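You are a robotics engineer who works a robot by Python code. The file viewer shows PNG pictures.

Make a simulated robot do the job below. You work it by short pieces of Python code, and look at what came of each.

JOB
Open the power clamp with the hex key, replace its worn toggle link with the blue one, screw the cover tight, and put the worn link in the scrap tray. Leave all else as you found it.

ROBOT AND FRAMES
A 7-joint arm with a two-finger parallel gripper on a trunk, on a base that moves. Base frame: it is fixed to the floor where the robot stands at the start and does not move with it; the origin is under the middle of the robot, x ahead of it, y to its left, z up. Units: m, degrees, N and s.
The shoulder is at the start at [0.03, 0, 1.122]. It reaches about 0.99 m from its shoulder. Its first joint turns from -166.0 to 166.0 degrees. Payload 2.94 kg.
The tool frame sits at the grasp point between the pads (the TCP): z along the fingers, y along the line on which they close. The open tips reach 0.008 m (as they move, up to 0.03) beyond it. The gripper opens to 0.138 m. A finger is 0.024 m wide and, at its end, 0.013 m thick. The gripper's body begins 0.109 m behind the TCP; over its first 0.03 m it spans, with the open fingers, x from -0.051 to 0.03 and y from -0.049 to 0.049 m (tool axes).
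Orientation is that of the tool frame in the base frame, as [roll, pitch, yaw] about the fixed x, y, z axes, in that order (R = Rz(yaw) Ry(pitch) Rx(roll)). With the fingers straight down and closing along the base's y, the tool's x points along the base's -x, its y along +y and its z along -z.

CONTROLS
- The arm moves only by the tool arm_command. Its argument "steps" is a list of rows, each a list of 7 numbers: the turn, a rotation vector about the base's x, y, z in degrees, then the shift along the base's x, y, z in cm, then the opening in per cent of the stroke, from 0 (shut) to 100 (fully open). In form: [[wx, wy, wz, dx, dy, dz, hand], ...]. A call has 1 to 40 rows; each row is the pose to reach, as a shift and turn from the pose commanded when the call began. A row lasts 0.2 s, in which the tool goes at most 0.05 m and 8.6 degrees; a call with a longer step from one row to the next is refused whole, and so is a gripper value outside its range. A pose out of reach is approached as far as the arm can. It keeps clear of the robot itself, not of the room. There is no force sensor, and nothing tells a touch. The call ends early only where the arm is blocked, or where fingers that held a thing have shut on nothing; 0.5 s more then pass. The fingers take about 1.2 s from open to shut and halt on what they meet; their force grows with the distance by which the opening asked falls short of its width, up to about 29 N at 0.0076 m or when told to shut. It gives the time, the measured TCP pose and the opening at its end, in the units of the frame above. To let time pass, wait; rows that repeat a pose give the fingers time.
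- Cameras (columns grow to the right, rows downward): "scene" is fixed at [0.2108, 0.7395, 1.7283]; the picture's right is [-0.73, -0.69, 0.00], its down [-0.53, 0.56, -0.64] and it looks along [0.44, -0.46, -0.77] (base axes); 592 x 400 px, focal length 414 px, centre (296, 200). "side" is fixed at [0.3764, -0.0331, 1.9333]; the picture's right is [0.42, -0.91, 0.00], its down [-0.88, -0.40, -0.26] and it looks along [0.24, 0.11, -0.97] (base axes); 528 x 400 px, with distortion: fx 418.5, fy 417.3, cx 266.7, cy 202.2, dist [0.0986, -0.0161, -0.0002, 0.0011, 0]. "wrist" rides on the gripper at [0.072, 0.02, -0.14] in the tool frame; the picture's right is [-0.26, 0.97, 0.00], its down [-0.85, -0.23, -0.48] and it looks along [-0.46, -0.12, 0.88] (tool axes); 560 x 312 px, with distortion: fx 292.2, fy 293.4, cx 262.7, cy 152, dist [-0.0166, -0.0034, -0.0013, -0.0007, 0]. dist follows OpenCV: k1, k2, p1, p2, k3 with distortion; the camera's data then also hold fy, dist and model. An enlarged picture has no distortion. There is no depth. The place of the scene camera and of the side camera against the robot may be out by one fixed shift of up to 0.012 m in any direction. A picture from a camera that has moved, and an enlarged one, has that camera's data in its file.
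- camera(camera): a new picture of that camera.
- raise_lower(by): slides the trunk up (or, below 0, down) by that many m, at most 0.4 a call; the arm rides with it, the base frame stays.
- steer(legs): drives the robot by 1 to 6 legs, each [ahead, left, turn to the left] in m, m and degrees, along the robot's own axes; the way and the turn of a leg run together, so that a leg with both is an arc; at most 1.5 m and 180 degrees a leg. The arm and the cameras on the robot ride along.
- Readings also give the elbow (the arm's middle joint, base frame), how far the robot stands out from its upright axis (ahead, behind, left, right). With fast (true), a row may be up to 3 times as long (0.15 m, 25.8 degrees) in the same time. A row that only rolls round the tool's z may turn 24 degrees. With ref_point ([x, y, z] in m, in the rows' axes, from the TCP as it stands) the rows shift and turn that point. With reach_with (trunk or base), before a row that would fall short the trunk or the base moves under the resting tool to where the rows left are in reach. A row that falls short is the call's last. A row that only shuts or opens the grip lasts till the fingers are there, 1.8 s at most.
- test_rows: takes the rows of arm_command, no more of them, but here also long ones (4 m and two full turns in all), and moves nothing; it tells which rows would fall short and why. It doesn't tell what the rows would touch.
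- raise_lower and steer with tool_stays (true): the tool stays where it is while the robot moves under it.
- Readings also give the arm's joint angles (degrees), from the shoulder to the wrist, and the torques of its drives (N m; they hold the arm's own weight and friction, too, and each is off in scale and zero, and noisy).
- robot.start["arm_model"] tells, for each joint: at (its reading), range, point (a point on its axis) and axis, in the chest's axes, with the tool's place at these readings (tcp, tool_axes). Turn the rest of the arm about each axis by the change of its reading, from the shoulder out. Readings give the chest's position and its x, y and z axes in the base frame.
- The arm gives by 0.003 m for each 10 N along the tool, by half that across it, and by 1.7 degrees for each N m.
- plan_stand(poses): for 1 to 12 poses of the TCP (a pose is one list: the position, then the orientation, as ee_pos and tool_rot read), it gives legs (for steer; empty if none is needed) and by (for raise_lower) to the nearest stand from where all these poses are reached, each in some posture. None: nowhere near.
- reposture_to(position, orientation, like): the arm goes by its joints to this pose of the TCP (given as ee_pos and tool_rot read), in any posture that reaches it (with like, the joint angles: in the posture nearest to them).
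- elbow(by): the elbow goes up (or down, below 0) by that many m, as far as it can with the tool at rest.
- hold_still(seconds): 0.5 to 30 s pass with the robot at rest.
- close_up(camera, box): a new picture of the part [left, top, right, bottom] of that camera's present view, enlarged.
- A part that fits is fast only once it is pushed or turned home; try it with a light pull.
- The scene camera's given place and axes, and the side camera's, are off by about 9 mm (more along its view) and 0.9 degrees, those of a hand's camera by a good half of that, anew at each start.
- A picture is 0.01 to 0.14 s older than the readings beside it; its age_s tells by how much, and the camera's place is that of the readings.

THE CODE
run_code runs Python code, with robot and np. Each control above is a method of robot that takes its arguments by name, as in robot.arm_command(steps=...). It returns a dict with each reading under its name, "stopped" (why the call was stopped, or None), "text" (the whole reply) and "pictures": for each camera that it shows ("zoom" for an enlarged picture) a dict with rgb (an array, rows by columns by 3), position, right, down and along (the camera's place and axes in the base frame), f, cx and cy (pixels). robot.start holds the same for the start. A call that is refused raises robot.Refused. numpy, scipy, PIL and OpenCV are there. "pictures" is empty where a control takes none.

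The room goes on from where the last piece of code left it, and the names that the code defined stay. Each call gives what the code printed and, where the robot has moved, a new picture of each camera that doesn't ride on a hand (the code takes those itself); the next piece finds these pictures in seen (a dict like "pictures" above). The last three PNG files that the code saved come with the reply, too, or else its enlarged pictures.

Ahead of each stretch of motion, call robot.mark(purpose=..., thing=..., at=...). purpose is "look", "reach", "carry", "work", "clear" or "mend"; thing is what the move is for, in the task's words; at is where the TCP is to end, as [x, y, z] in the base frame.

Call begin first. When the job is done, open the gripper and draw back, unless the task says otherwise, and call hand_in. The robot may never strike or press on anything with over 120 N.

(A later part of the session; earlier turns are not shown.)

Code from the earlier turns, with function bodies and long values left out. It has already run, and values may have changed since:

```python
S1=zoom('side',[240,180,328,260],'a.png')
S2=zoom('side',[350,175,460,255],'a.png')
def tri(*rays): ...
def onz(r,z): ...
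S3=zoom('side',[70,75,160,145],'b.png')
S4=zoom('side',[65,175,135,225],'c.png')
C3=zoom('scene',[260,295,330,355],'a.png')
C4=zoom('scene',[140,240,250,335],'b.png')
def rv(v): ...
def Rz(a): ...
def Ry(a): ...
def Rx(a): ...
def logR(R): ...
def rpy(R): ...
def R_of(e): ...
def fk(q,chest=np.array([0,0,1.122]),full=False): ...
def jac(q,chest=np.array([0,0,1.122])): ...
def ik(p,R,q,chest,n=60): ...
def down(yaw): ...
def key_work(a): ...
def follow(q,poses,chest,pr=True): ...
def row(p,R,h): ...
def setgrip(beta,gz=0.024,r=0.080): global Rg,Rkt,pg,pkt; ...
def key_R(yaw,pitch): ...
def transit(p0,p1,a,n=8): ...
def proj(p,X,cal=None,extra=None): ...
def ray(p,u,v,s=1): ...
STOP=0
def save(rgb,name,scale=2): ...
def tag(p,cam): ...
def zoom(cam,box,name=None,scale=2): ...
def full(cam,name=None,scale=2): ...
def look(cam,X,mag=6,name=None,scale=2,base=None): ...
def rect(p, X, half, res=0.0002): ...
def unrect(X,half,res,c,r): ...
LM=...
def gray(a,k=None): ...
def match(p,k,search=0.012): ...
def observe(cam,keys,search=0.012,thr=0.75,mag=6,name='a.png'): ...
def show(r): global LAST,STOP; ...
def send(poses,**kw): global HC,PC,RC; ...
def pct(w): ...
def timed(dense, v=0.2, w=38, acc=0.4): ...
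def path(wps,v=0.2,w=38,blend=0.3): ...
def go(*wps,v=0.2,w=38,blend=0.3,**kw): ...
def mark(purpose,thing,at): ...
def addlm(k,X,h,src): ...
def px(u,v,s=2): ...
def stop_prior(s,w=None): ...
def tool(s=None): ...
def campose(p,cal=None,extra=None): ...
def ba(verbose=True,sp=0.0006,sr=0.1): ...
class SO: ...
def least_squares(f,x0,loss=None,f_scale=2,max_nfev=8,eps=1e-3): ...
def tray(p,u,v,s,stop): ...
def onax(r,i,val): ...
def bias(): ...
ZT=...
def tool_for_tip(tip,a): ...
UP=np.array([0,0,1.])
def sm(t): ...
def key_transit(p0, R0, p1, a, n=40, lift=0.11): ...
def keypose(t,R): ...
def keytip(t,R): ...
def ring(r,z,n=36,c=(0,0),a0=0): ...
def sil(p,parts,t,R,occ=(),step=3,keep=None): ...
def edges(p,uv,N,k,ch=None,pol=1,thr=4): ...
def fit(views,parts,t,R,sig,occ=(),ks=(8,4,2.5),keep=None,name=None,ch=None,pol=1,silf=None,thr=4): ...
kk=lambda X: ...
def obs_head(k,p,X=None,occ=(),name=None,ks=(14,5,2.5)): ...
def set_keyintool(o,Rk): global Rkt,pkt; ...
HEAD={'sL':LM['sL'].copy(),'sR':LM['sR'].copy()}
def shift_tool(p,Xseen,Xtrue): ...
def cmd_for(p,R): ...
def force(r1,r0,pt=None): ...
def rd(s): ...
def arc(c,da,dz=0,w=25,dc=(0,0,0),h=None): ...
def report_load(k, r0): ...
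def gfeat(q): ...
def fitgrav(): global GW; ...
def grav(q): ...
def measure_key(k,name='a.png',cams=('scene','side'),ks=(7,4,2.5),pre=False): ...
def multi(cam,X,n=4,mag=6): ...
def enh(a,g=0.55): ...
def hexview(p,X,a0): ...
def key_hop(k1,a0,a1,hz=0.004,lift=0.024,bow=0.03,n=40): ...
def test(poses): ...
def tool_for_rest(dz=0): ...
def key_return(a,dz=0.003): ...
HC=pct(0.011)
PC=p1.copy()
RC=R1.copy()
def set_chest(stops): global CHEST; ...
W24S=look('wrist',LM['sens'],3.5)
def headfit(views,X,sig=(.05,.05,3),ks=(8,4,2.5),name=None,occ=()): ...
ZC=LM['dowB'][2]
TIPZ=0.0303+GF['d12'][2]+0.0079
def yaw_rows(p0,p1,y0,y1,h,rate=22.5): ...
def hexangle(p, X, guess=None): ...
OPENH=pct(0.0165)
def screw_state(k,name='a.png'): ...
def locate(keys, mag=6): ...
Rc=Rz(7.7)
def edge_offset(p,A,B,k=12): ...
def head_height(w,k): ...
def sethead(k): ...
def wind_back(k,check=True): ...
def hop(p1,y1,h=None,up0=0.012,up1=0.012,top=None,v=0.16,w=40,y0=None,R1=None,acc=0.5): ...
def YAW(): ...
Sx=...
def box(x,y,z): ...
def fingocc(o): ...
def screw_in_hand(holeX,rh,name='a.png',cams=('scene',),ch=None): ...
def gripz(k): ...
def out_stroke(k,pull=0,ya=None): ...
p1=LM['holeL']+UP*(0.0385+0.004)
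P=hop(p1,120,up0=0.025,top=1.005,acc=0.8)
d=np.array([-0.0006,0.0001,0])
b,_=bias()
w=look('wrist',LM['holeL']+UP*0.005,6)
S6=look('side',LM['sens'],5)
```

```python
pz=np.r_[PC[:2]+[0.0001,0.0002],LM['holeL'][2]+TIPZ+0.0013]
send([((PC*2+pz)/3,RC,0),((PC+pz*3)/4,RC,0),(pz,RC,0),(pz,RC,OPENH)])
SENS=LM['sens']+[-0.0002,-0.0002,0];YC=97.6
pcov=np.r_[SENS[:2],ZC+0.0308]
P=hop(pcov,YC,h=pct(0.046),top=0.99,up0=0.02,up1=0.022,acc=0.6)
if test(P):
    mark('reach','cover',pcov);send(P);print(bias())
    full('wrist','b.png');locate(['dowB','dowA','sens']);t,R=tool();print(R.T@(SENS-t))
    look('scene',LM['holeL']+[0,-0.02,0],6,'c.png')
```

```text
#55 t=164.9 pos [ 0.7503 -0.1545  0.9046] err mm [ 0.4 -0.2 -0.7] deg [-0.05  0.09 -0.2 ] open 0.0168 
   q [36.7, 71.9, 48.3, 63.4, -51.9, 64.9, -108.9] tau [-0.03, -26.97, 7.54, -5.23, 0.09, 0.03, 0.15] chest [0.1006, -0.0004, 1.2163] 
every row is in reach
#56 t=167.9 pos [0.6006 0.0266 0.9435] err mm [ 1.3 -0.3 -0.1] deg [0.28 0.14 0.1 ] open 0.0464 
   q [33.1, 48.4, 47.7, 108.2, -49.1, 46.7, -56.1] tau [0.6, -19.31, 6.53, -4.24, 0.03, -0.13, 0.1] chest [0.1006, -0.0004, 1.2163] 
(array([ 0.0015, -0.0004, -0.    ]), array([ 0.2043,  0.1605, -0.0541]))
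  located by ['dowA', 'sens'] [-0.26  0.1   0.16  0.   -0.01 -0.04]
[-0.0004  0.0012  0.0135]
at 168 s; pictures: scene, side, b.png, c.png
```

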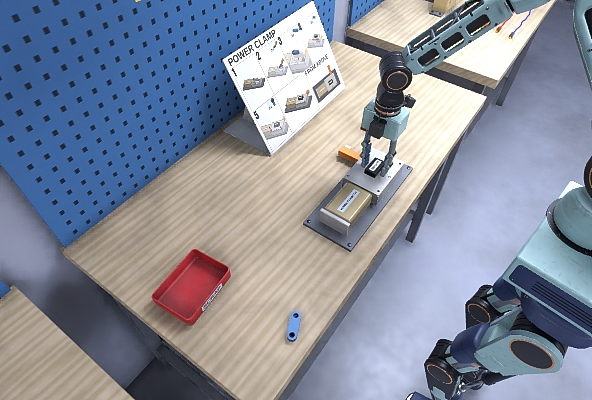

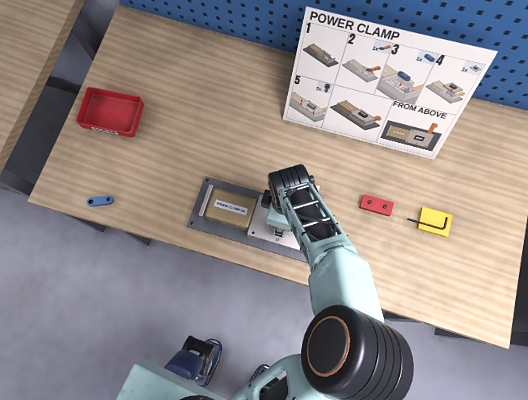

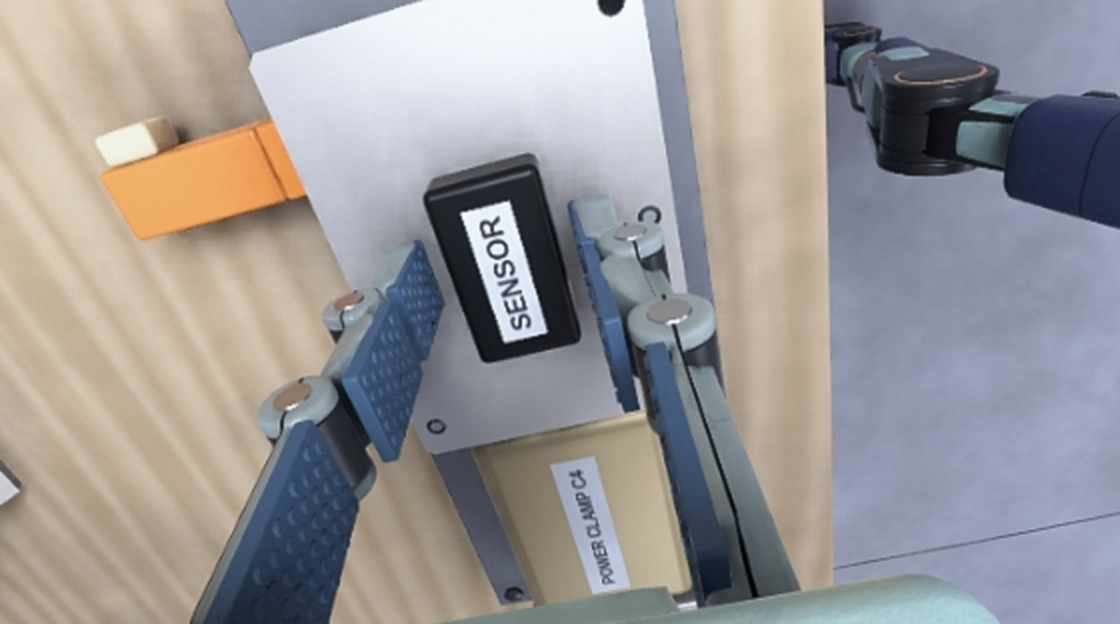

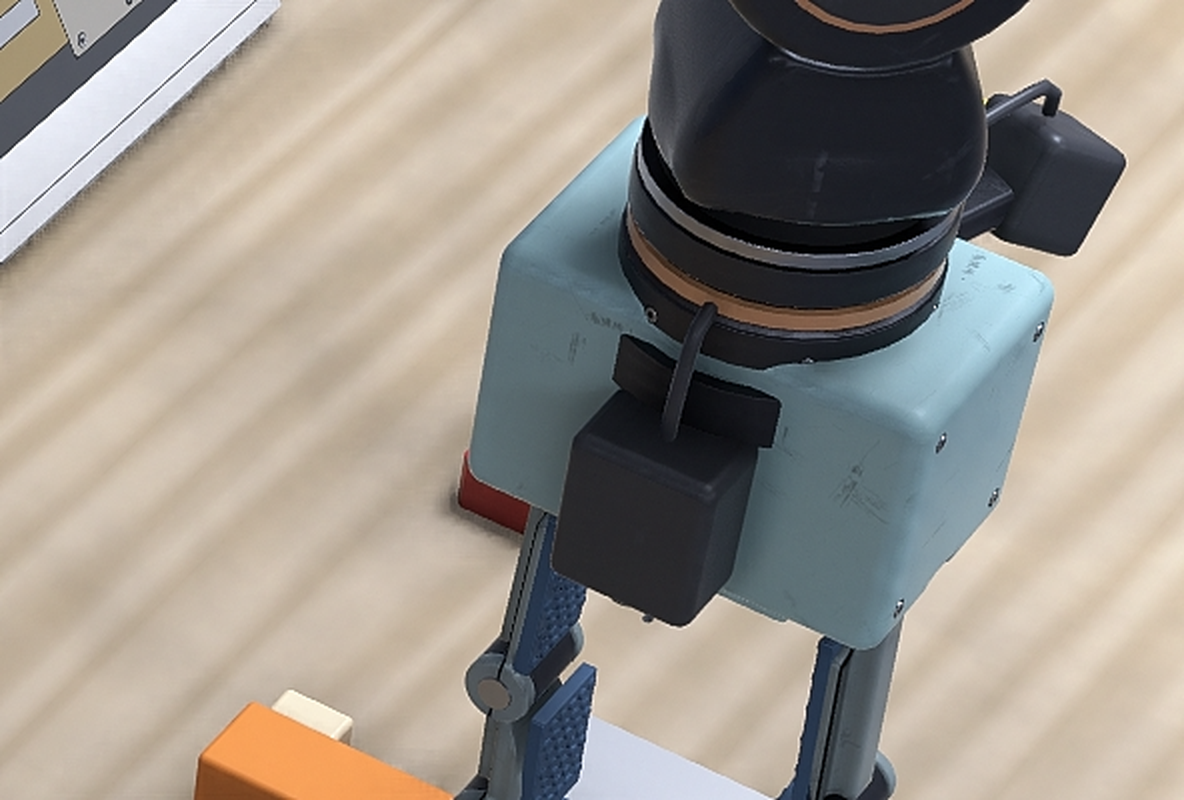

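```python
p0=PC+[-0.001,0.0002,0]
send([(p0,RC,HC),(p0,RC,0)])
locate(['dowB','dowA','sens']);COVREF=dict(stop=STOP,PC=PC.copy(),RC=RC.copy(),tool=tool())
COVREF['w']=[zoom('wrist',b) for b in ([100,0,220,67],[260,0,380,67],[280,80,374,133],[170,180,264,233])]
COVREF['c']=look('scene',np.r_[SENS[:2],ZC],5)
mark('carry','cover',[0.635,-0.19,ZT+0.007+0.0308])
go((PC+UP*0.014,),v=0.025);print(bias())
look('scene',np.r_[SENS[:2],ZC],5,'c.png');
```

```text
#57 t=168.8 pos [0.5991 0.0274 0.9433] err mm [ 0.8  0.3 -0.3] deg [0.3  0.04 0.1 ] open 0.0341 
   q [33.3, 48.1, 47.7, 108.7, -49.1, 46.5, -56.0] tau [0.57, -19.07, 6.41, -3.72, -0.01, -0.39, 0.22] chest [0.1006, -0.0004, 1.2163] 
  located by ['dowB', 'sens'] [-0.1   0.4   0.11 -0.   -0.01  0.01]
#58 t=170.3 pos [0.5978 0.0279 0.958 ] err mm [-0.5  0.8  0.4] deg [-0.  0.  0.] open 0.0341 
   q [33.9, 46.5, 48.9, 108.8, -47.7, 47.7, -56.8] tau [0.07, -19.38, 7.04, -5.38, 0.1, 0.07, 0.09] chest [0.1009, -0.0004, 1.2163] 
(array([ 0.0002, -0.    ,  0.0006]), array([-0.0111,  0.044 , -0.0681]))
at 170 s; pictures: scene, side, c.png
```

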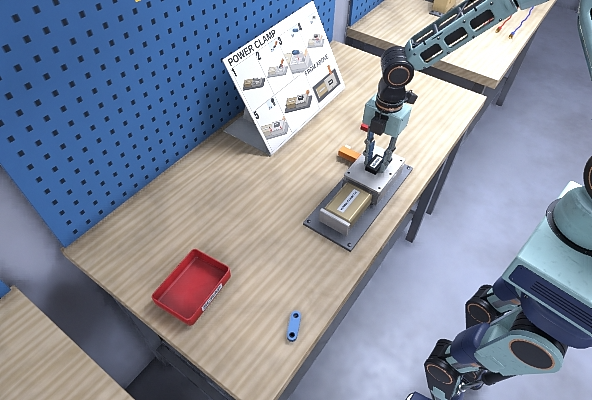

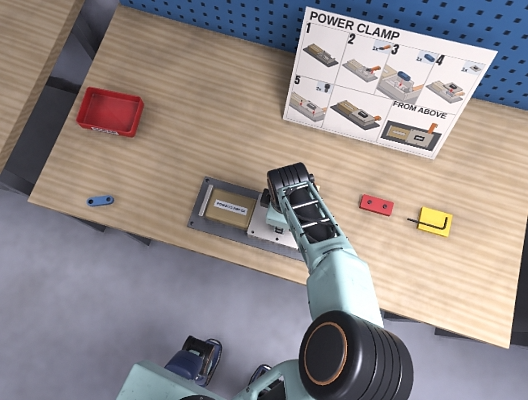

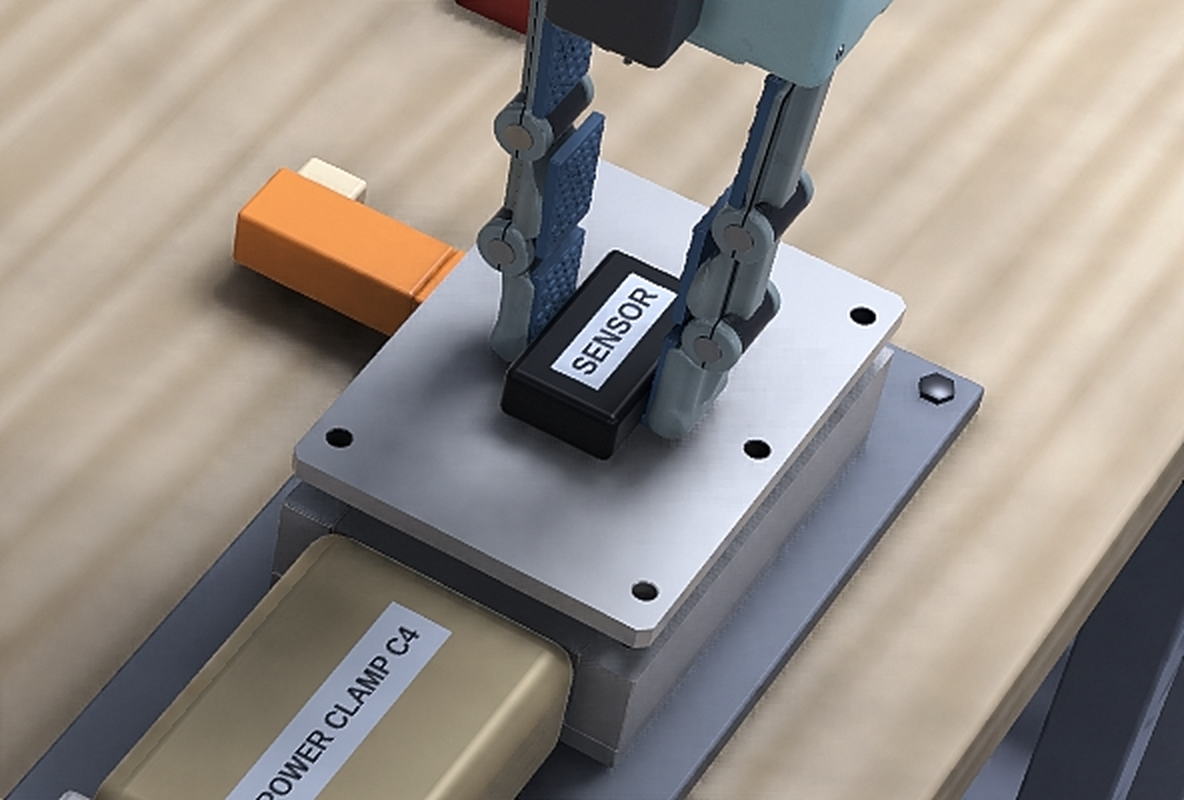

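```python
ZT=0.8607
print('plate corner',onz(ray(S1,1002,326,2),0.867),'holder corners',onz(ray(S2,98,335,2),ZT),onz(ray(S2,377,414,2),ZT),'key rest',onz(ray(S2,645,535,2),ZT))
print('table edge',onz(ray(Sx,0,676,2),ZT),onz(ray(Sx,400,795,2),ZT))
COVPARK=np.array([0.632,-0.195,ZT+0.007+0.0303])
print('cover corners',[(COVPARK+Rc@[a*.051,b*.073,0])[:2] for a in (-1,1) for b in (-1,1)])
P=hop(COVPARK+UP*0.004,YC,up0=0.004,up1=0.035,top=0.975,v=0.14,acc=0.7)+[(COVPARK+UP*0.0015,down(YC),0),(COVPARK,down(YC),0)]
print(np.array([p for p,R,h in P]))
if test(P):
    send(P);print(bias())
    look('scene',COVPARK-UP*0.03,4,'c.png');SO1=look('side',np.r_[SENS[:2],0.895],5.5,'a.png');CO1=look('scene',np.r_[SENS[:2],0.895],6,'b.png')
```

```text
plate corner [ 0.6862 -0.0771  0.867 ] holder corners [ 0.7291 -0.1402  0.8607] [ 0.7395 -0.2153  0.8607] key rest [ 0.7379 -0.2907  0.8607]
table edge [0.471  0.0397 0.8607] [ 0.4833 -0.0479  0.8607]
cover corners [array([ 0.5912, -0.2742]), array([ 0.5717, -0.1295]), array([ 0.6923, -0.2605]), array([ 0.6728, -0.1158])]
[[ 0.5983  0.0271  0.9614]
 [ 0.5997  0.0182  0.9675]
 [ 0.6025 -0.0002  0.9714]
 [ 0.6063 -0.0255  0.9741]
 [ 0.6103 -0.0518  0.9753]
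 [ 0.6143 -0.0782  0.9752]
 [ 0.6183 -0.1045  0.9738]
 [ 0.6222 -0.1307  0.9709]
 [ 0.6262 -0.1565  0.9657]
 [ 0.6299 -0.1811  0.9562]
 [ 0.632  -0.195   0.9363]
 [ 0.632  -0.195   0.9172]
 [ 0.632  -0.195   0.9058]
 [ 0.632  -0.195   0.902 ]
 [ 0.632  -0.195   0.8995]
 [ 0.632  -0.195   0.898 ]]
every row is in reach
#59 t=173.8 pos [ 0.6314 -0.1948  0.8987] err mm [-0.6  0.2  0.7] deg [-0.19 -0.13  0.  ] open 0.0341 
   q [51.0, 59.3, 43.8, 92.7, -51.4, 49.9, -83.8] tau [0.39, -23.62, 8.66, -5.25, 0.11, -0.03, 0.15] chest [0.101, -0.0005, 1.2168] 
(array([ 0.0002, -0.0008,  0.0004]), array([-0.2017, -0.0601, -0.0662]))
at 174 s; pictures: scene, side, c.png, a.png, b.png
```

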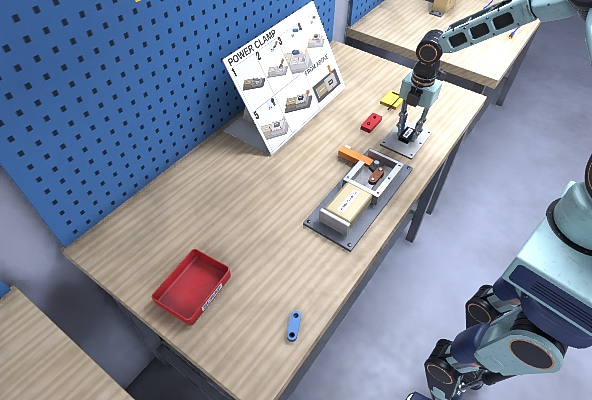

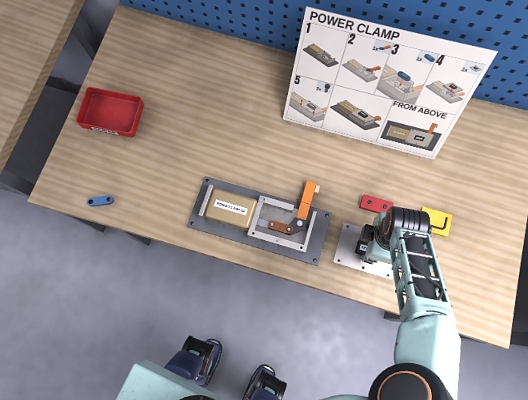

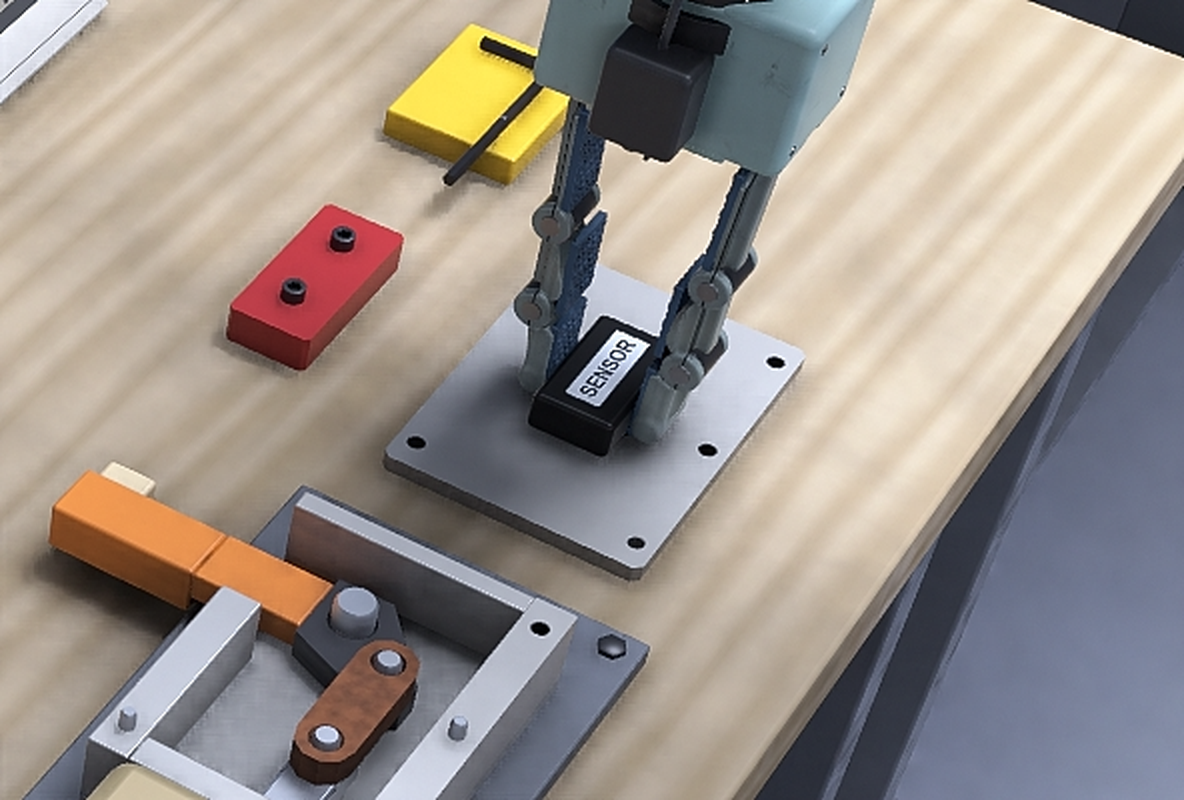

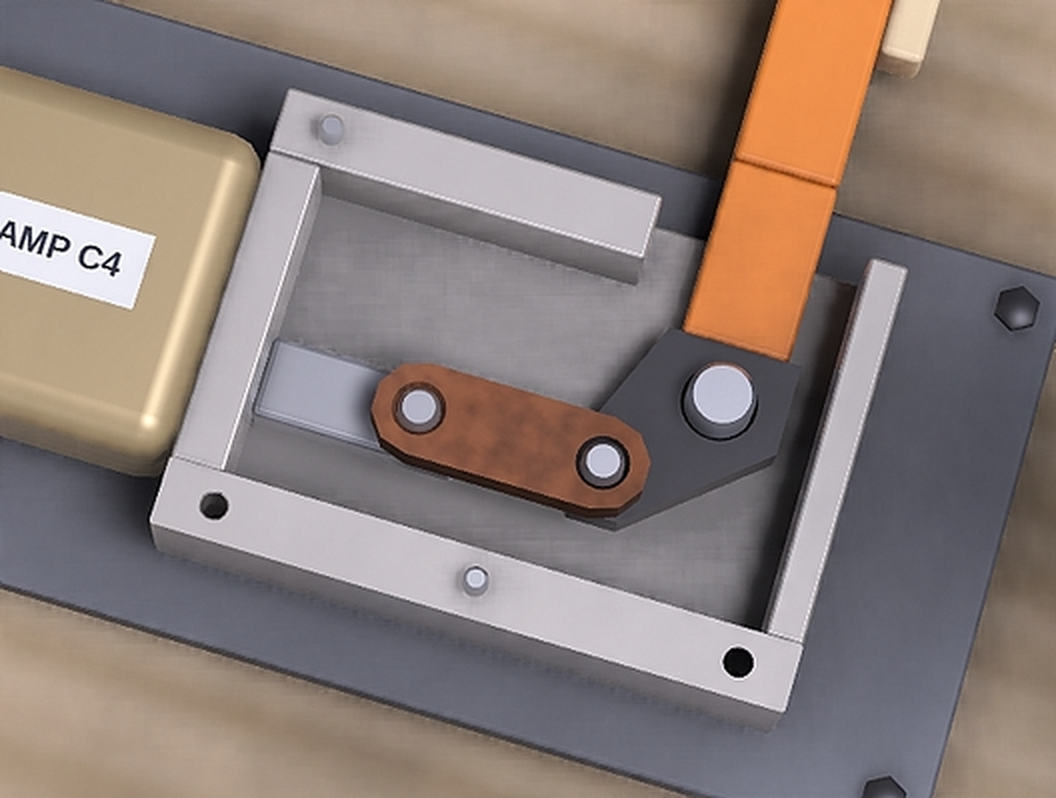

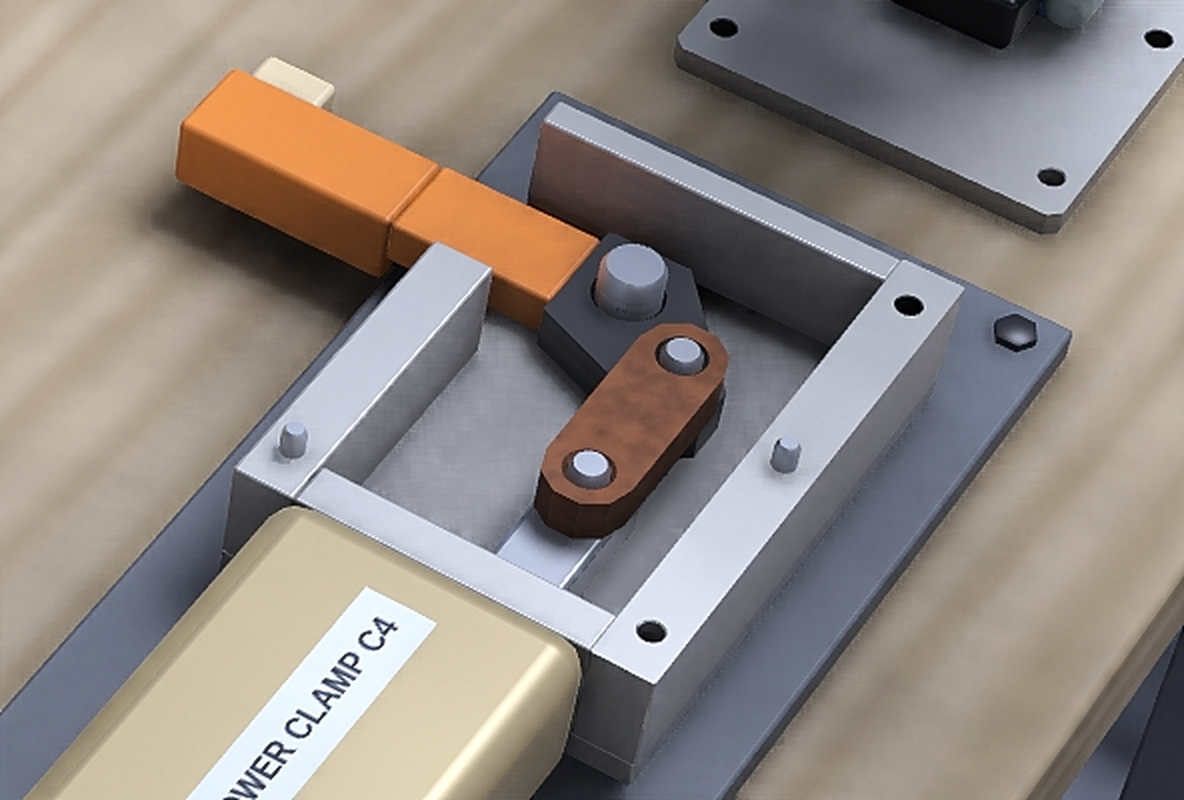

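```python
Rc=Rz(7.6);OC=np.r_[(LM['sL']+LM['sR'])[:2]/2,ZC-0.007]
def cl(X): return (Rc.T@(X-OC)*1000).round(1)
F={}
for k,(a_,b_) in {'pinL':((419,406),(590,463)),'pinR':((603,460),(683,350)),'pivot':((723,393),(634,266)),'wallFL':((150,520),(657,684)),'wallFR':((783,712),(964,287)),'thL':((214,505),(651,631)),'thR':((738,662),(908,305)),
 'wallinL':((223,468),(614,619)),'wallinR':((769,633),(886,279)),'backin':((643,256),(492,268)),'backinL':((319,166),(325,469)),'dowB':((476,578),(787,443)),'dowA':((330,126),(293,429)),
 'link c1':((371,409),(580,505)),'link c2':((378,382),(553,493)),'link c3':((383,436),(611,503)),'link c4':((650,459),(690,324)),'link c5':((643,487),(718,337)),'lever c':((775,458),(693,268)),'lever c2':((671,328),(544,312))}.items():
    X,e=tri(ray(SO1,*a_,2),ray(CO1,*b_,2));F[k]=X;print(k,X,cl(X),'%.1f'%(e[0]*1000))
print('link bottom',cl(tri((F['link c1'],UP),ray(CO1,576,538,2))[0]))
zl=F['link c1'][2]
for uv in [(409,447),(590,503),(426,364),(612,416)]:print(cl(onz(ray(SO1,*uv,2),zl)))
print('blue',tri(ray(S4,384,423,2),ray(C3,552,531,2)),tri(ray(S4,648,386,2),ray(C3,604,272,2)))
save(np.hstack([rect(SO1,(F['pinL']+F['pinR'])/2,.04,0.00015),rect(S4,LM['linkD']+[0.012,-0.0185,0],.04,0.00015)]),'a.png',1)
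```

```text
pinL [0.5863 0.0493 0.9037] [36.1 23.9 -2.1] 0.0
pinR [0.5922 0.0057 0.9037] [ 36.1 -20.   -2.1] 0.1
pivot [ 0.6191 -0.013   0.8989] [ 60.3 -42.2  -6.9] 0.1
wallFL [0.5359 0.0939 0.9059] [-8.  74.8  0.1] 0.5
wallFR [ 0.5557 -0.0544  0.9058] [ -7.9 -74.8   0.1] 0.1
thL [0.5455 0.0823 0.9057] [ 0.  62.  -0.1] 0.0
thR [ 0.562  -0.0407  0.9055] [  0.1 -62.1  -0.2] 0.1
wallinL [0.5542 0.0841 0.9045] [ 8.8 62.7 -1.3] 0.2
wallinR [ 0.5709 -0.0445  0.9052] [  8.4 -67.1  -0.6] 0.1
backin [0.6396 0.0165 0.9054] [ 84.6 -15.6  -0.4] 0.2
backinL [0.628  0.0937 0.9054] [83.3 62.4 -0.4] 0.4
dowB [0.554  0.0207 0.9121] [ 0.3 -0.1  6.3] 0.2
dowA [0.6367 0.0947 0.9125] [92.  62.3  6.7] 0.3
link c1 [0.5814 0.0592 0.9013] [32.6 34.4 -4.5] 0.2
link c2 [0.588  0.0604 0.9012] [39.2 34.7 -4.6] 0.1
link c3 [0.5767 0.0541 0.9015] [27.2 29.9 -4.3] 0.2
link c4 [ 0.5971 -0.004   0.9018] [ 39.7 -30.3  -4. ] 0.3
link c5 [ 0.5902 -0.0052  0.9016] [ 32.7 -30.6  -4.2] 0.5
lever c [ 0.6122 -0.0299  0.8906] [ 51.2 -58.  -15.2] 0.2
lever c2 [0.6307 0.0044 0.8881] [ 74.1 -26.5 -17.7] 0.3
link bottom [ 32.1  34.3 -15.5]
[26.7 23.5 -4.5]
[ 26.2 -19.9  -4.5]
[46.6 25.4 -4.5]
[ 47.3 -19.1  -4.5]
blue (array([0.4539, 0.5029, 0.8731]), [1.4234005565672695e-05, 1.4234005565674943e-05]) (array([0.4777, 0.4659, 0.8733]), [1.62180901211579e-05, 1.6218090121335958e-05])
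at 174 s; pictures: a.png
```

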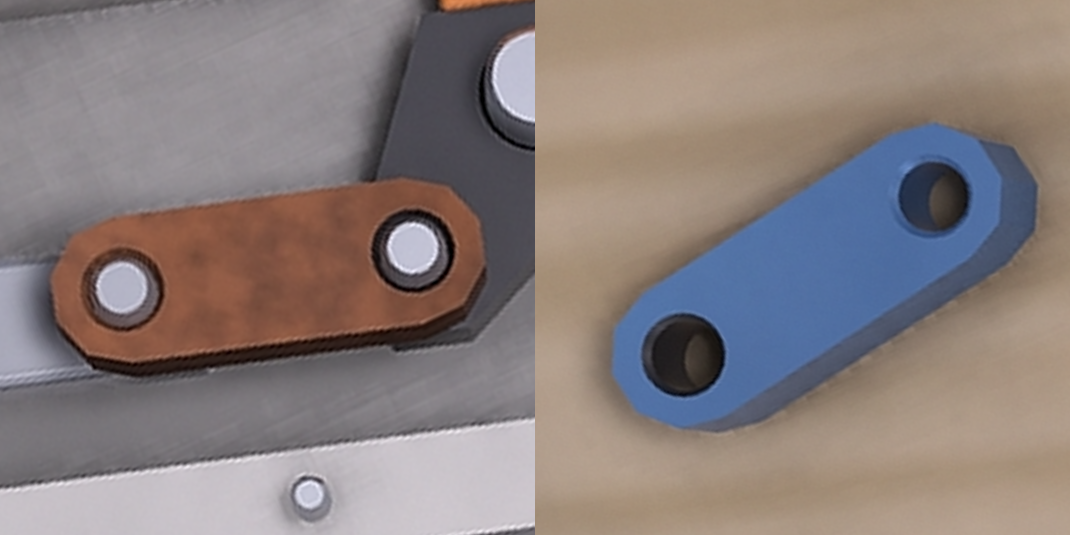

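```python
TR=[tri(ray(S3,*a_,2),ray(C4,*b_,2))[0] for a_,b_ in [((230,150),(227,473)),((802,248),(590,73)),((694,648),(882,238)),((97,540),(540,674))]];print(np.array(TR),np.mean(TR,0))
for k,h in (('pinL',.0045),('pinR',.0045),('pivot',.008),('thL',.0055),('thR',.0055)):
    addlm(k,F[k],h,SO1);X,sc=match(CO1,k,0.003);print(k,sc,(X-F[k])*1000)
PIN0={k:LM[k].copy() for k in ('pinL','pinR')}
LC=np.r_[((F['pinL']+F['pinR'])/2)[:2],0.9015]
plink=LC+UP*(TIPZ-0.0098)
send([(PC.copy(),RC,pct(0.044))])
P=hop(plink+UP*0.017,YC,h=pct(0.0255),up0=0.024,up1=0.006,top=0.965,acc=0.6)
P=[(p,R,h if p[2]<0.93 and i<3 else pct(0.0255)) for i,(p,R,h) in enumerate(P)]
print(np.array([np.r_[p,h] for p,R,h in P]))
if test(P):
    mark('reach','worn link',plink);send(P)
    locate(['pinR','pivot','thL','thR','cyl']);t,R=tool();print(R.T@(plink-t),bias())
    zoom('wrist',[150,70,360,187],'a.png');look('scene',LC,6,'c.png')
```

```text
[[0.7277 0.6586 0.8981]
 [0.7592 0.5189 0.8995]
 [0.6609 0.4952 0.8941]
 [0.6266 0.6359 0.8958]] [0.6936 0.5772 0.8969]
pinL 0.9259980320930481 [ 0.  -0.1  0. ]
pinR 0.8936977982521057 [ 0.  -0.1  0. ]
pivot 0.848659098148346 [ 0.1 -0.7  0. ]
thL 0.969403862953186 [0.  0.1 0. ]
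thR 0.9791017770767212 [ 0.1 -0.1  0. ]
#60 t=174.3 pos [ 0.6315 -0.1946  0.8988] err mm [-0.5  0.4  0.8] deg [-0.19 -0.13  0.  ] open 0.0444 
   q [51.0, 59.4, 43.8, 92.7, -51.4, 49.8, -83.8] tau [0.22, -22.69, 7.02, -4.28, 0.05, -0.14, 0.2] chest [0.1006, -0.0004, 1.2168] 
[[ 0.632  -0.195   0.9032 31.8841]
 [ 0.632  -0.195   0.9187 31.8841]
 [ 0.63   -0.1848  0.9411 18.4783]
 [ 0.6248 -0.1575  0.9544 18.4783]
 [ 0.6191 -0.1278  0.9611 18.4783]
 [ 0.6133 -0.0976  0.9643 18.4783]
 [ 0.6074 -0.0672  0.9652 18.4783]
 [ 0.6016 -0.0368  0.964  18.4783]
 [ 0.5958 -0.0066  0.9601 18.4783]
 [ 0.5911  0.0178  0.9532 18.4783]
 [ 0.5893  0.0275  0.9425 18.4783]
 [ 0.5893  0.0275  0.9373 18.4783]]
every row is in reach
#61 t=177.1 pos [0.5915 0.0272 0.9373] err mm [ 2.2 -0.3 -0. ] deg [-0.09 -0.11  0.  ] open 0.0256 
   q [33.0, 47.7, 47.0, 110.4, -49.9, 45.0, -54.7] tau [0.2, -18.11, 6.14, -4.13, 0.0, -0.12, 0.19] chest [0.1007, -0.0005, 1.216] 
  located by ['pinR', 'pivot', 'cyl'] [-0.69  0.74  0.13  0.03  0.01  0.04]
[-0.0003  0.0016  0.0175] (array([ 0.0016, -0.    ,  0.0005]), array([ 0.0009,  0.0225, -0.0463]))
at 177 s; pictures: scene, side, a.png, c.png
```

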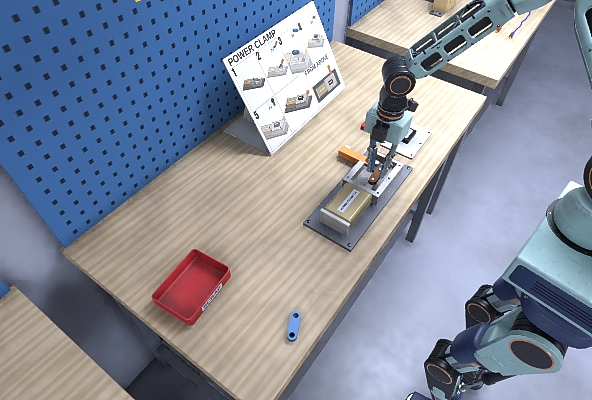

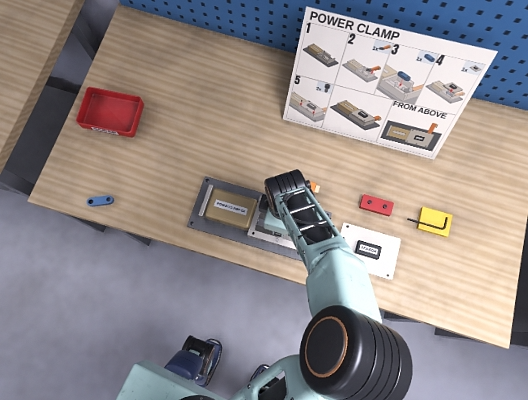

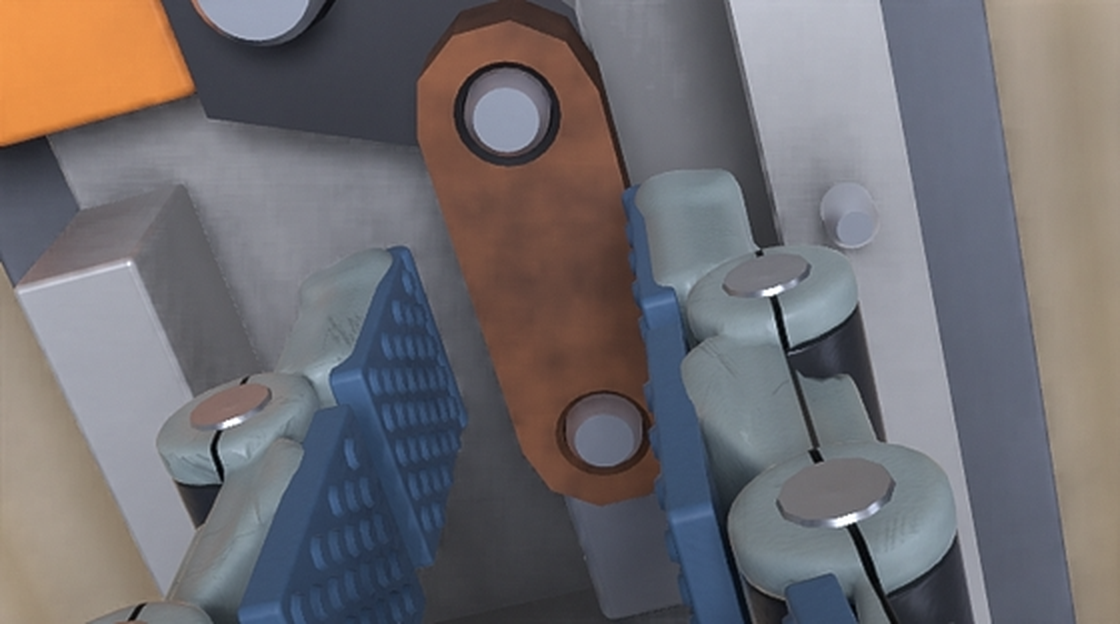

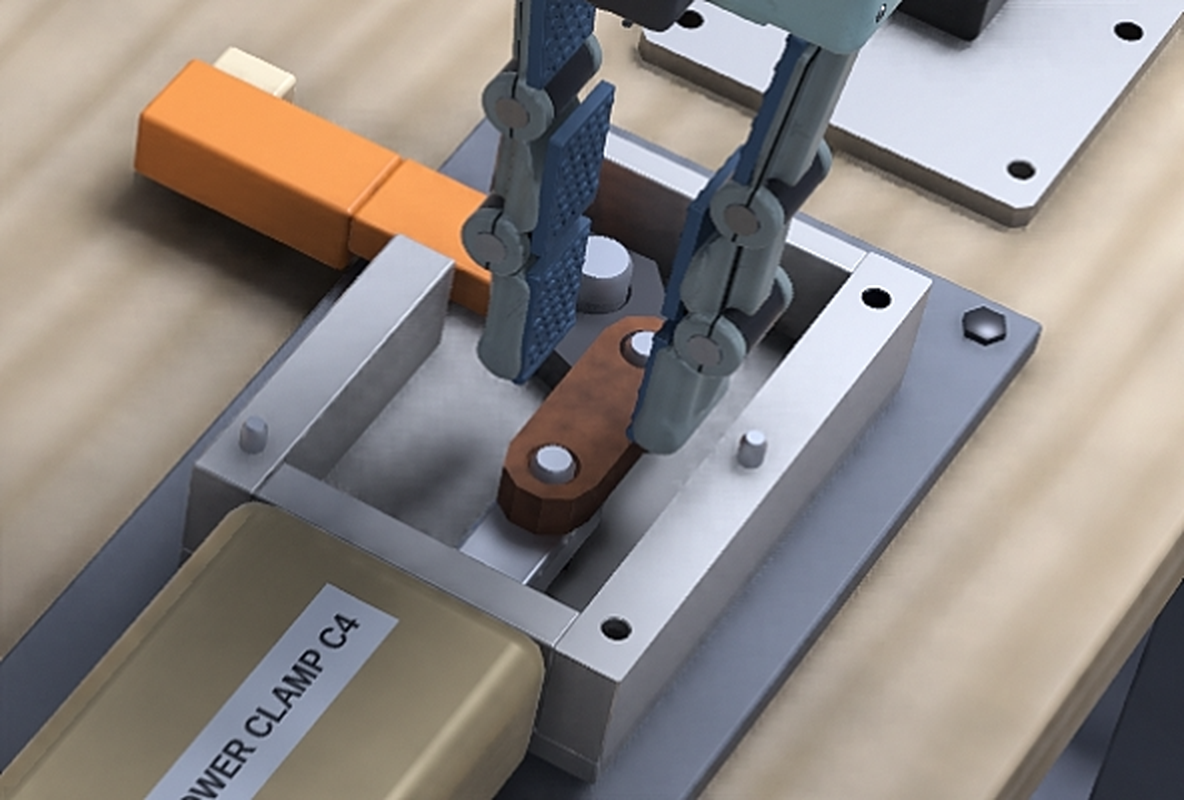

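```python
d=np.array([-0.0013,0,0])
send([(PC+d*min(1,f*4)-UP*0.0172*f,RC,HC) for f in (0.12,0.38,0.68,0.9,1)])
def circ(p,X,r,pol=1,ch=None,occ=(),ks=(10,5,2.5),name=None,thr=3,R=np.eye(3)):
    return fit([p],[ring(r,0,60)],X,R,[3,3,.01,.01,.01,.01],occ=occ,ks=ks,ch=ch,pol=pol,name=name,thr=thr)[0]
locate(['pinR','pinL','pivot','cyl']);t,R=tool();print(R.T@(plink-t),bias())
zoom('wrist',[150,70,360,187],'a.png');look('scene',LC,6,'c.png');
```

```text
#62 t=178.3 pos [0.5877 0.0292 0.9211] err mm [-0.3  1.7  1. ] deg [0.18 0.13 0.1 ] open 0.0253 
   q [31.8, 49.1, 45.2, 110.8, -51.6, 43.0, -53.4] tau [0.81, -17.64, 4.78, -2.8, 0.11, 0.28, 0.19] chest [0.1006, -0.0003, 1.216] 
  located by ['pinR', 'pinL', 'pivot', 'cyl'] [ 0.32 -0.05  0.02 -0.02  0.    0.01]
[ 0.0005 -0.0003  0.0009] (array([0.0009, 0.0005, 0.0011]), array([0.117 , 0.0546, 0.001 ]))
at 178 s; pictures: scene, side, a.png, c.png
```

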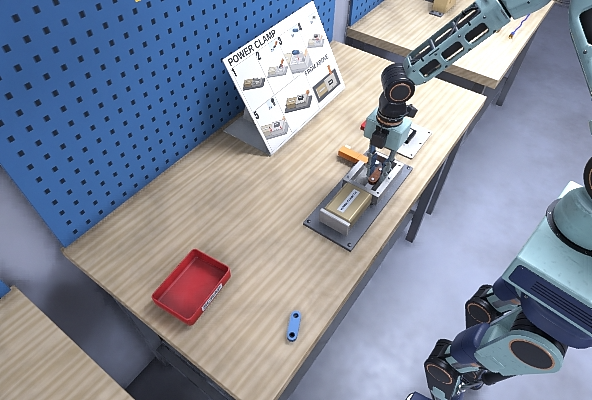

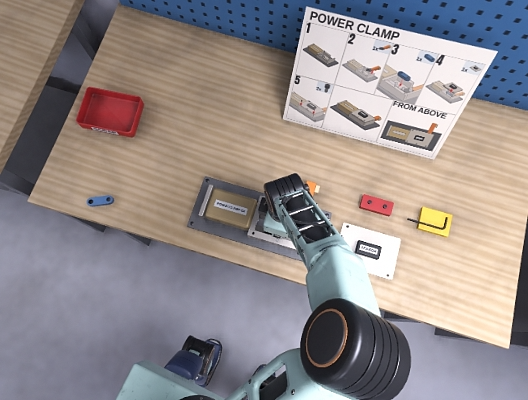

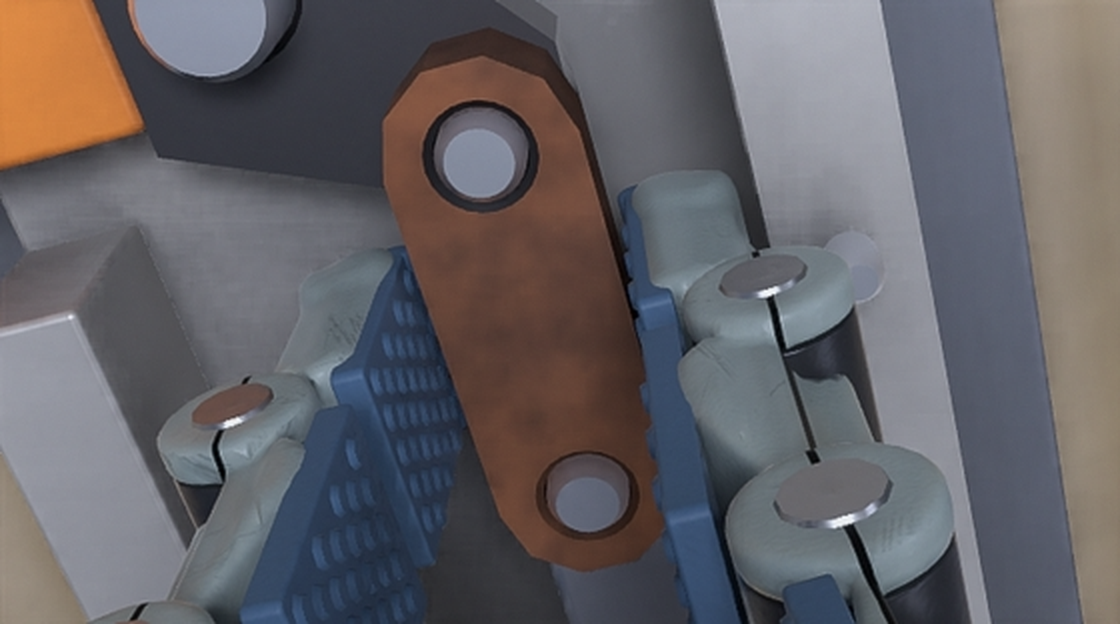

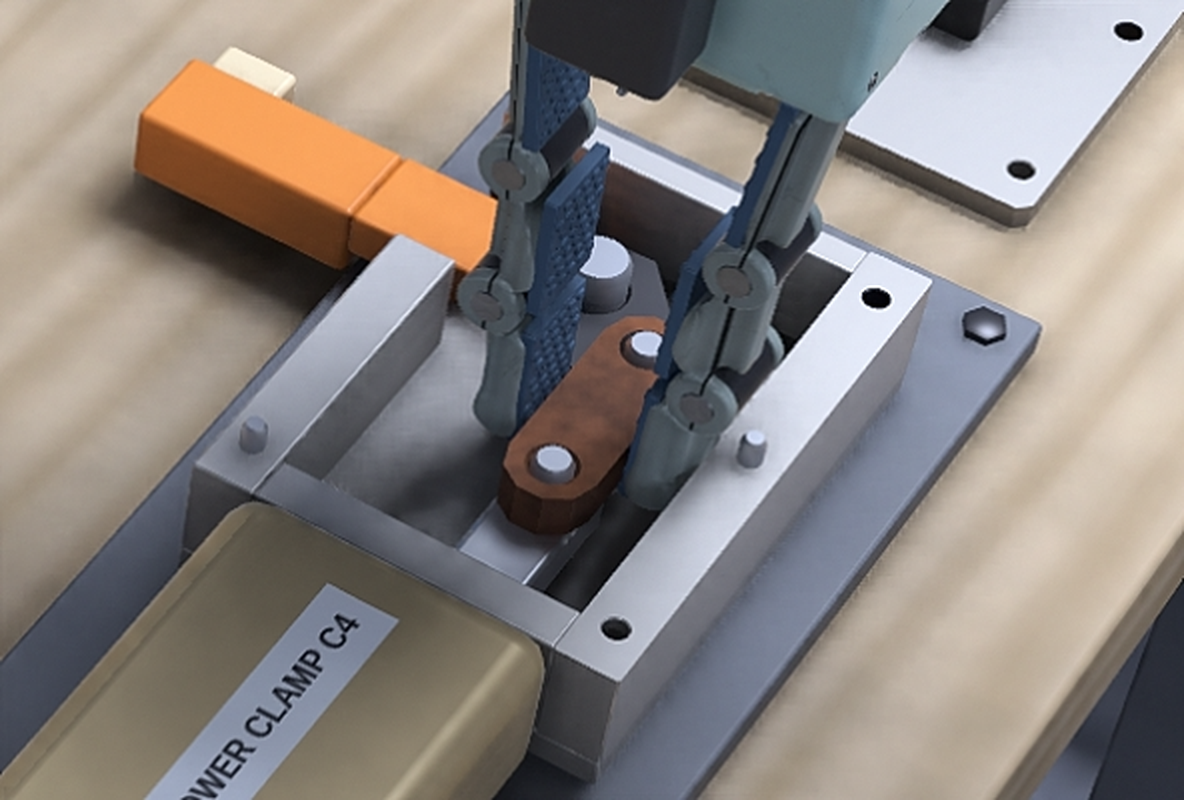

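```python
send([(PC.copy(),RC,0)])
LINKREF=dict(stop=STOP,w=zoom('wrist',[150,70,360,187]),PC=PC.copy())
mark('work','pull worn link off its pins',PC+UP*0.02)
go((PC+[0.0003,0.0001,0.02],),v=0.022)
locate(['pivot','cyl','thR']);print(bias())
zoom('wrist',[150,70,360,187],'a.png');look('scene',LC,6,'c.png');
```

```text
#63 t=179.1 pos [0.5876 0.0284 0.9208] err mm [-0.4  0.9  0.7] deg [0.1  0.01 0.1 ] open 0.0221 
   q [31.7, 49.1, 45.1, 110.8, -51.7, 42.9, -53.3] tau [0.13, -18.12, 5.74, -2.93, 0.22, 0.18, 0.16] chest [0.1006, -0.0004, 1.216] 
#64 t=180.9 pos [0.5877 0.0283 0.9399] err mm [-0.6  0.7 -0.2] deg [0.09 0.11 0.1 ] open 0.0221 
   q [33.1, 47.0, 47.0, 111.0, -49.4, 44.7, -54.9] tau [0.69, -18.66, 7.07, -4.84, 0.14, 0.05, 0.1] chest [0.1006, -0.0004, 1.216] 
  located by ['pivot', 'cyl'] [-0.84 -0.09 -0.56 -0.03  0.01  0.01]
(array([-0.0006, -0.    , -0.0001]), array([ 0.0395,  0.0526, -0.0275]))
at 181 s; pictures: scene, side, a.png, c.png
```

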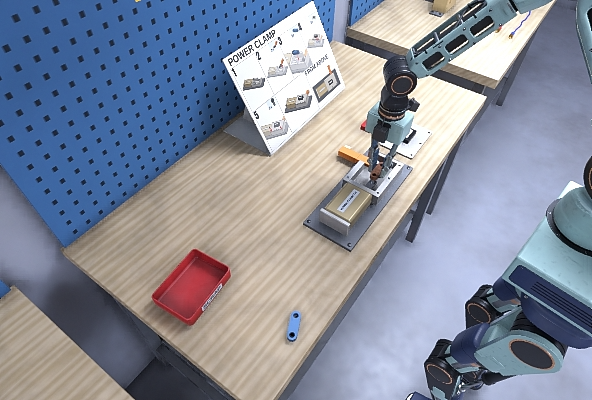

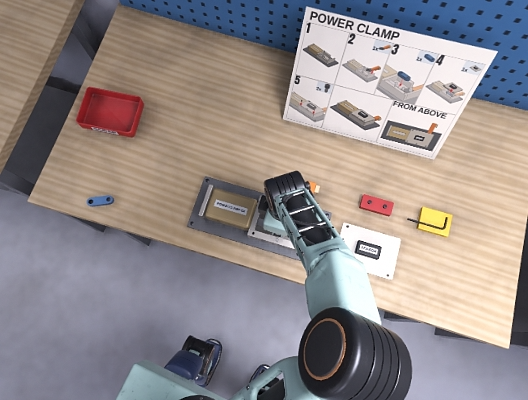

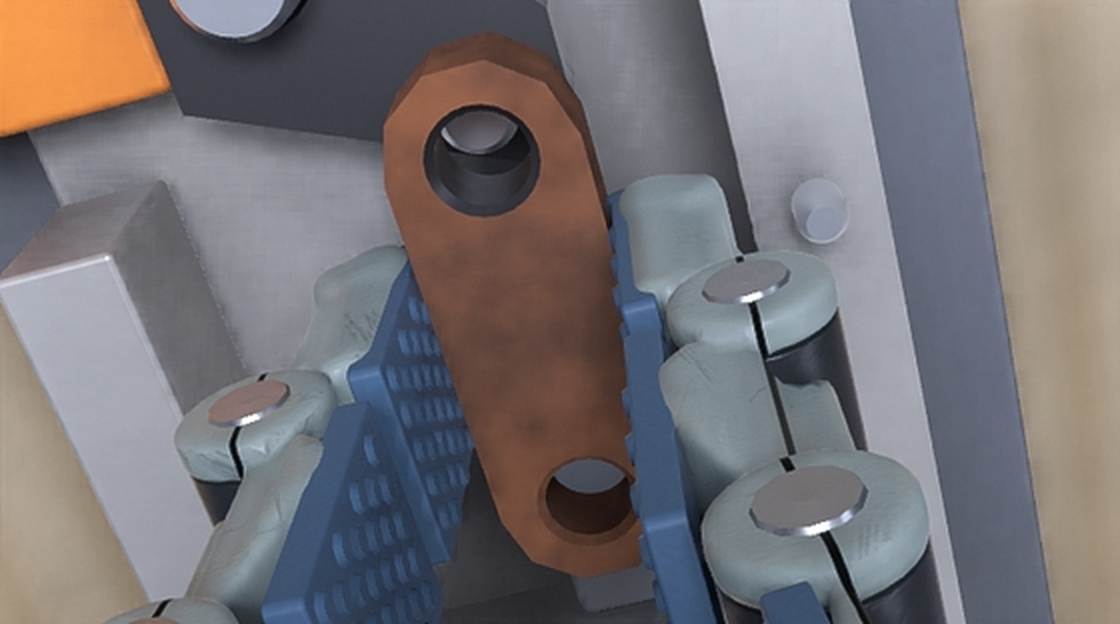

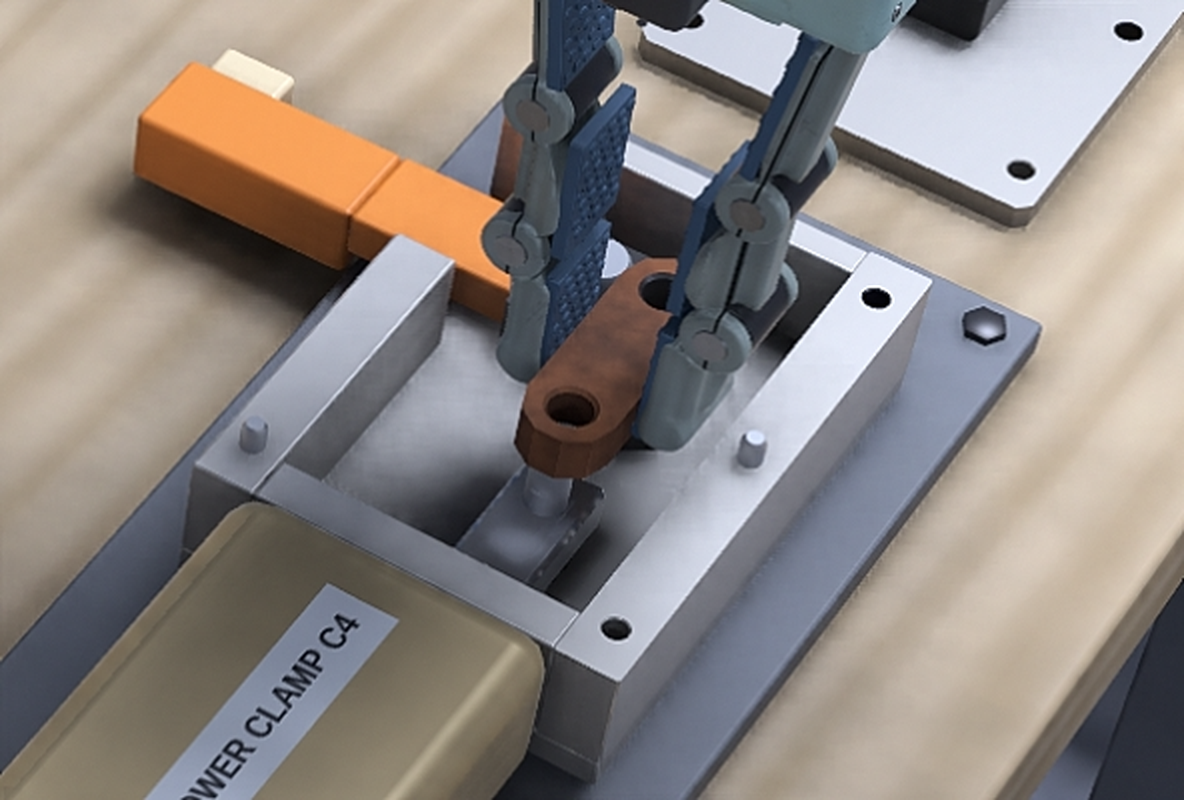

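```python
t,R=tool(63);LZ=t[2]-0.9015;print('link top below TCP',LZ)
WPARK=np.array([0.525,0.41,ZT+0.0122+LZ+0.0002]);YW=-10
P=hop(WPARK+UP*0.003,YW,up0=0.012,up1=0.02,top=0.985,v=0.2,w=42,acc=0.7)+[(WPARK+UP*0.001,down(YW),0),(WPARK,down(YW),0)]
print(np.array([p for p,R,h in P[::2]]))
if test(P):
    mark('carry','worn link',WPARK);send(P);print(bias())
    look('scene',[0.5,0.44,ZT],4,'c.png');SO2=look('side',np.r_[SENS[:2],0.895],6,'a.png');CO2=look('scene',np.r_[SENS[:2],0.895],6,'b.png')
```

```text
link top below TCP 0.029435192242247554
[[0.5883 0.0276 0.9456]
 [0.584  0.0531 0.97  ]
 [0.5747 0.1095 0.9806]
 [0.5652 0.1669 0.9847]
 [0.5557 0.2244 0.9848]
 [0.5462 0.2818 0.9811]
 [0.5367 0.3392 0.972 ]
 [0.5274 0.3956 0.9496]
 [0.525  0.41   0.911 ]
 [0.525  0.41   0.9035]]
every row is in reach
#65 t=185.4 pos [0.5255 0.4094 0.9011] err mm [ 0.5 -0.6 -1.4] deg [-0.03 -0.2   0.1 ] open 0.0221 
   q [-30.7, 55.2, 23.4, 84.8, -27.4, 45.5, 74.4] tau [-0.24, -24.27, 4.05, -6.23, 0.15, 0.0, 0.11] chest [0.1007, -0.0004, 1.2166] 
(array([ 0.0016, -0.0008, -0.0009]), array([ 0.0307, -0.2031, -0.0209]))
at 185 s; pictures: scene, side, c.png, a.png, b.png
```

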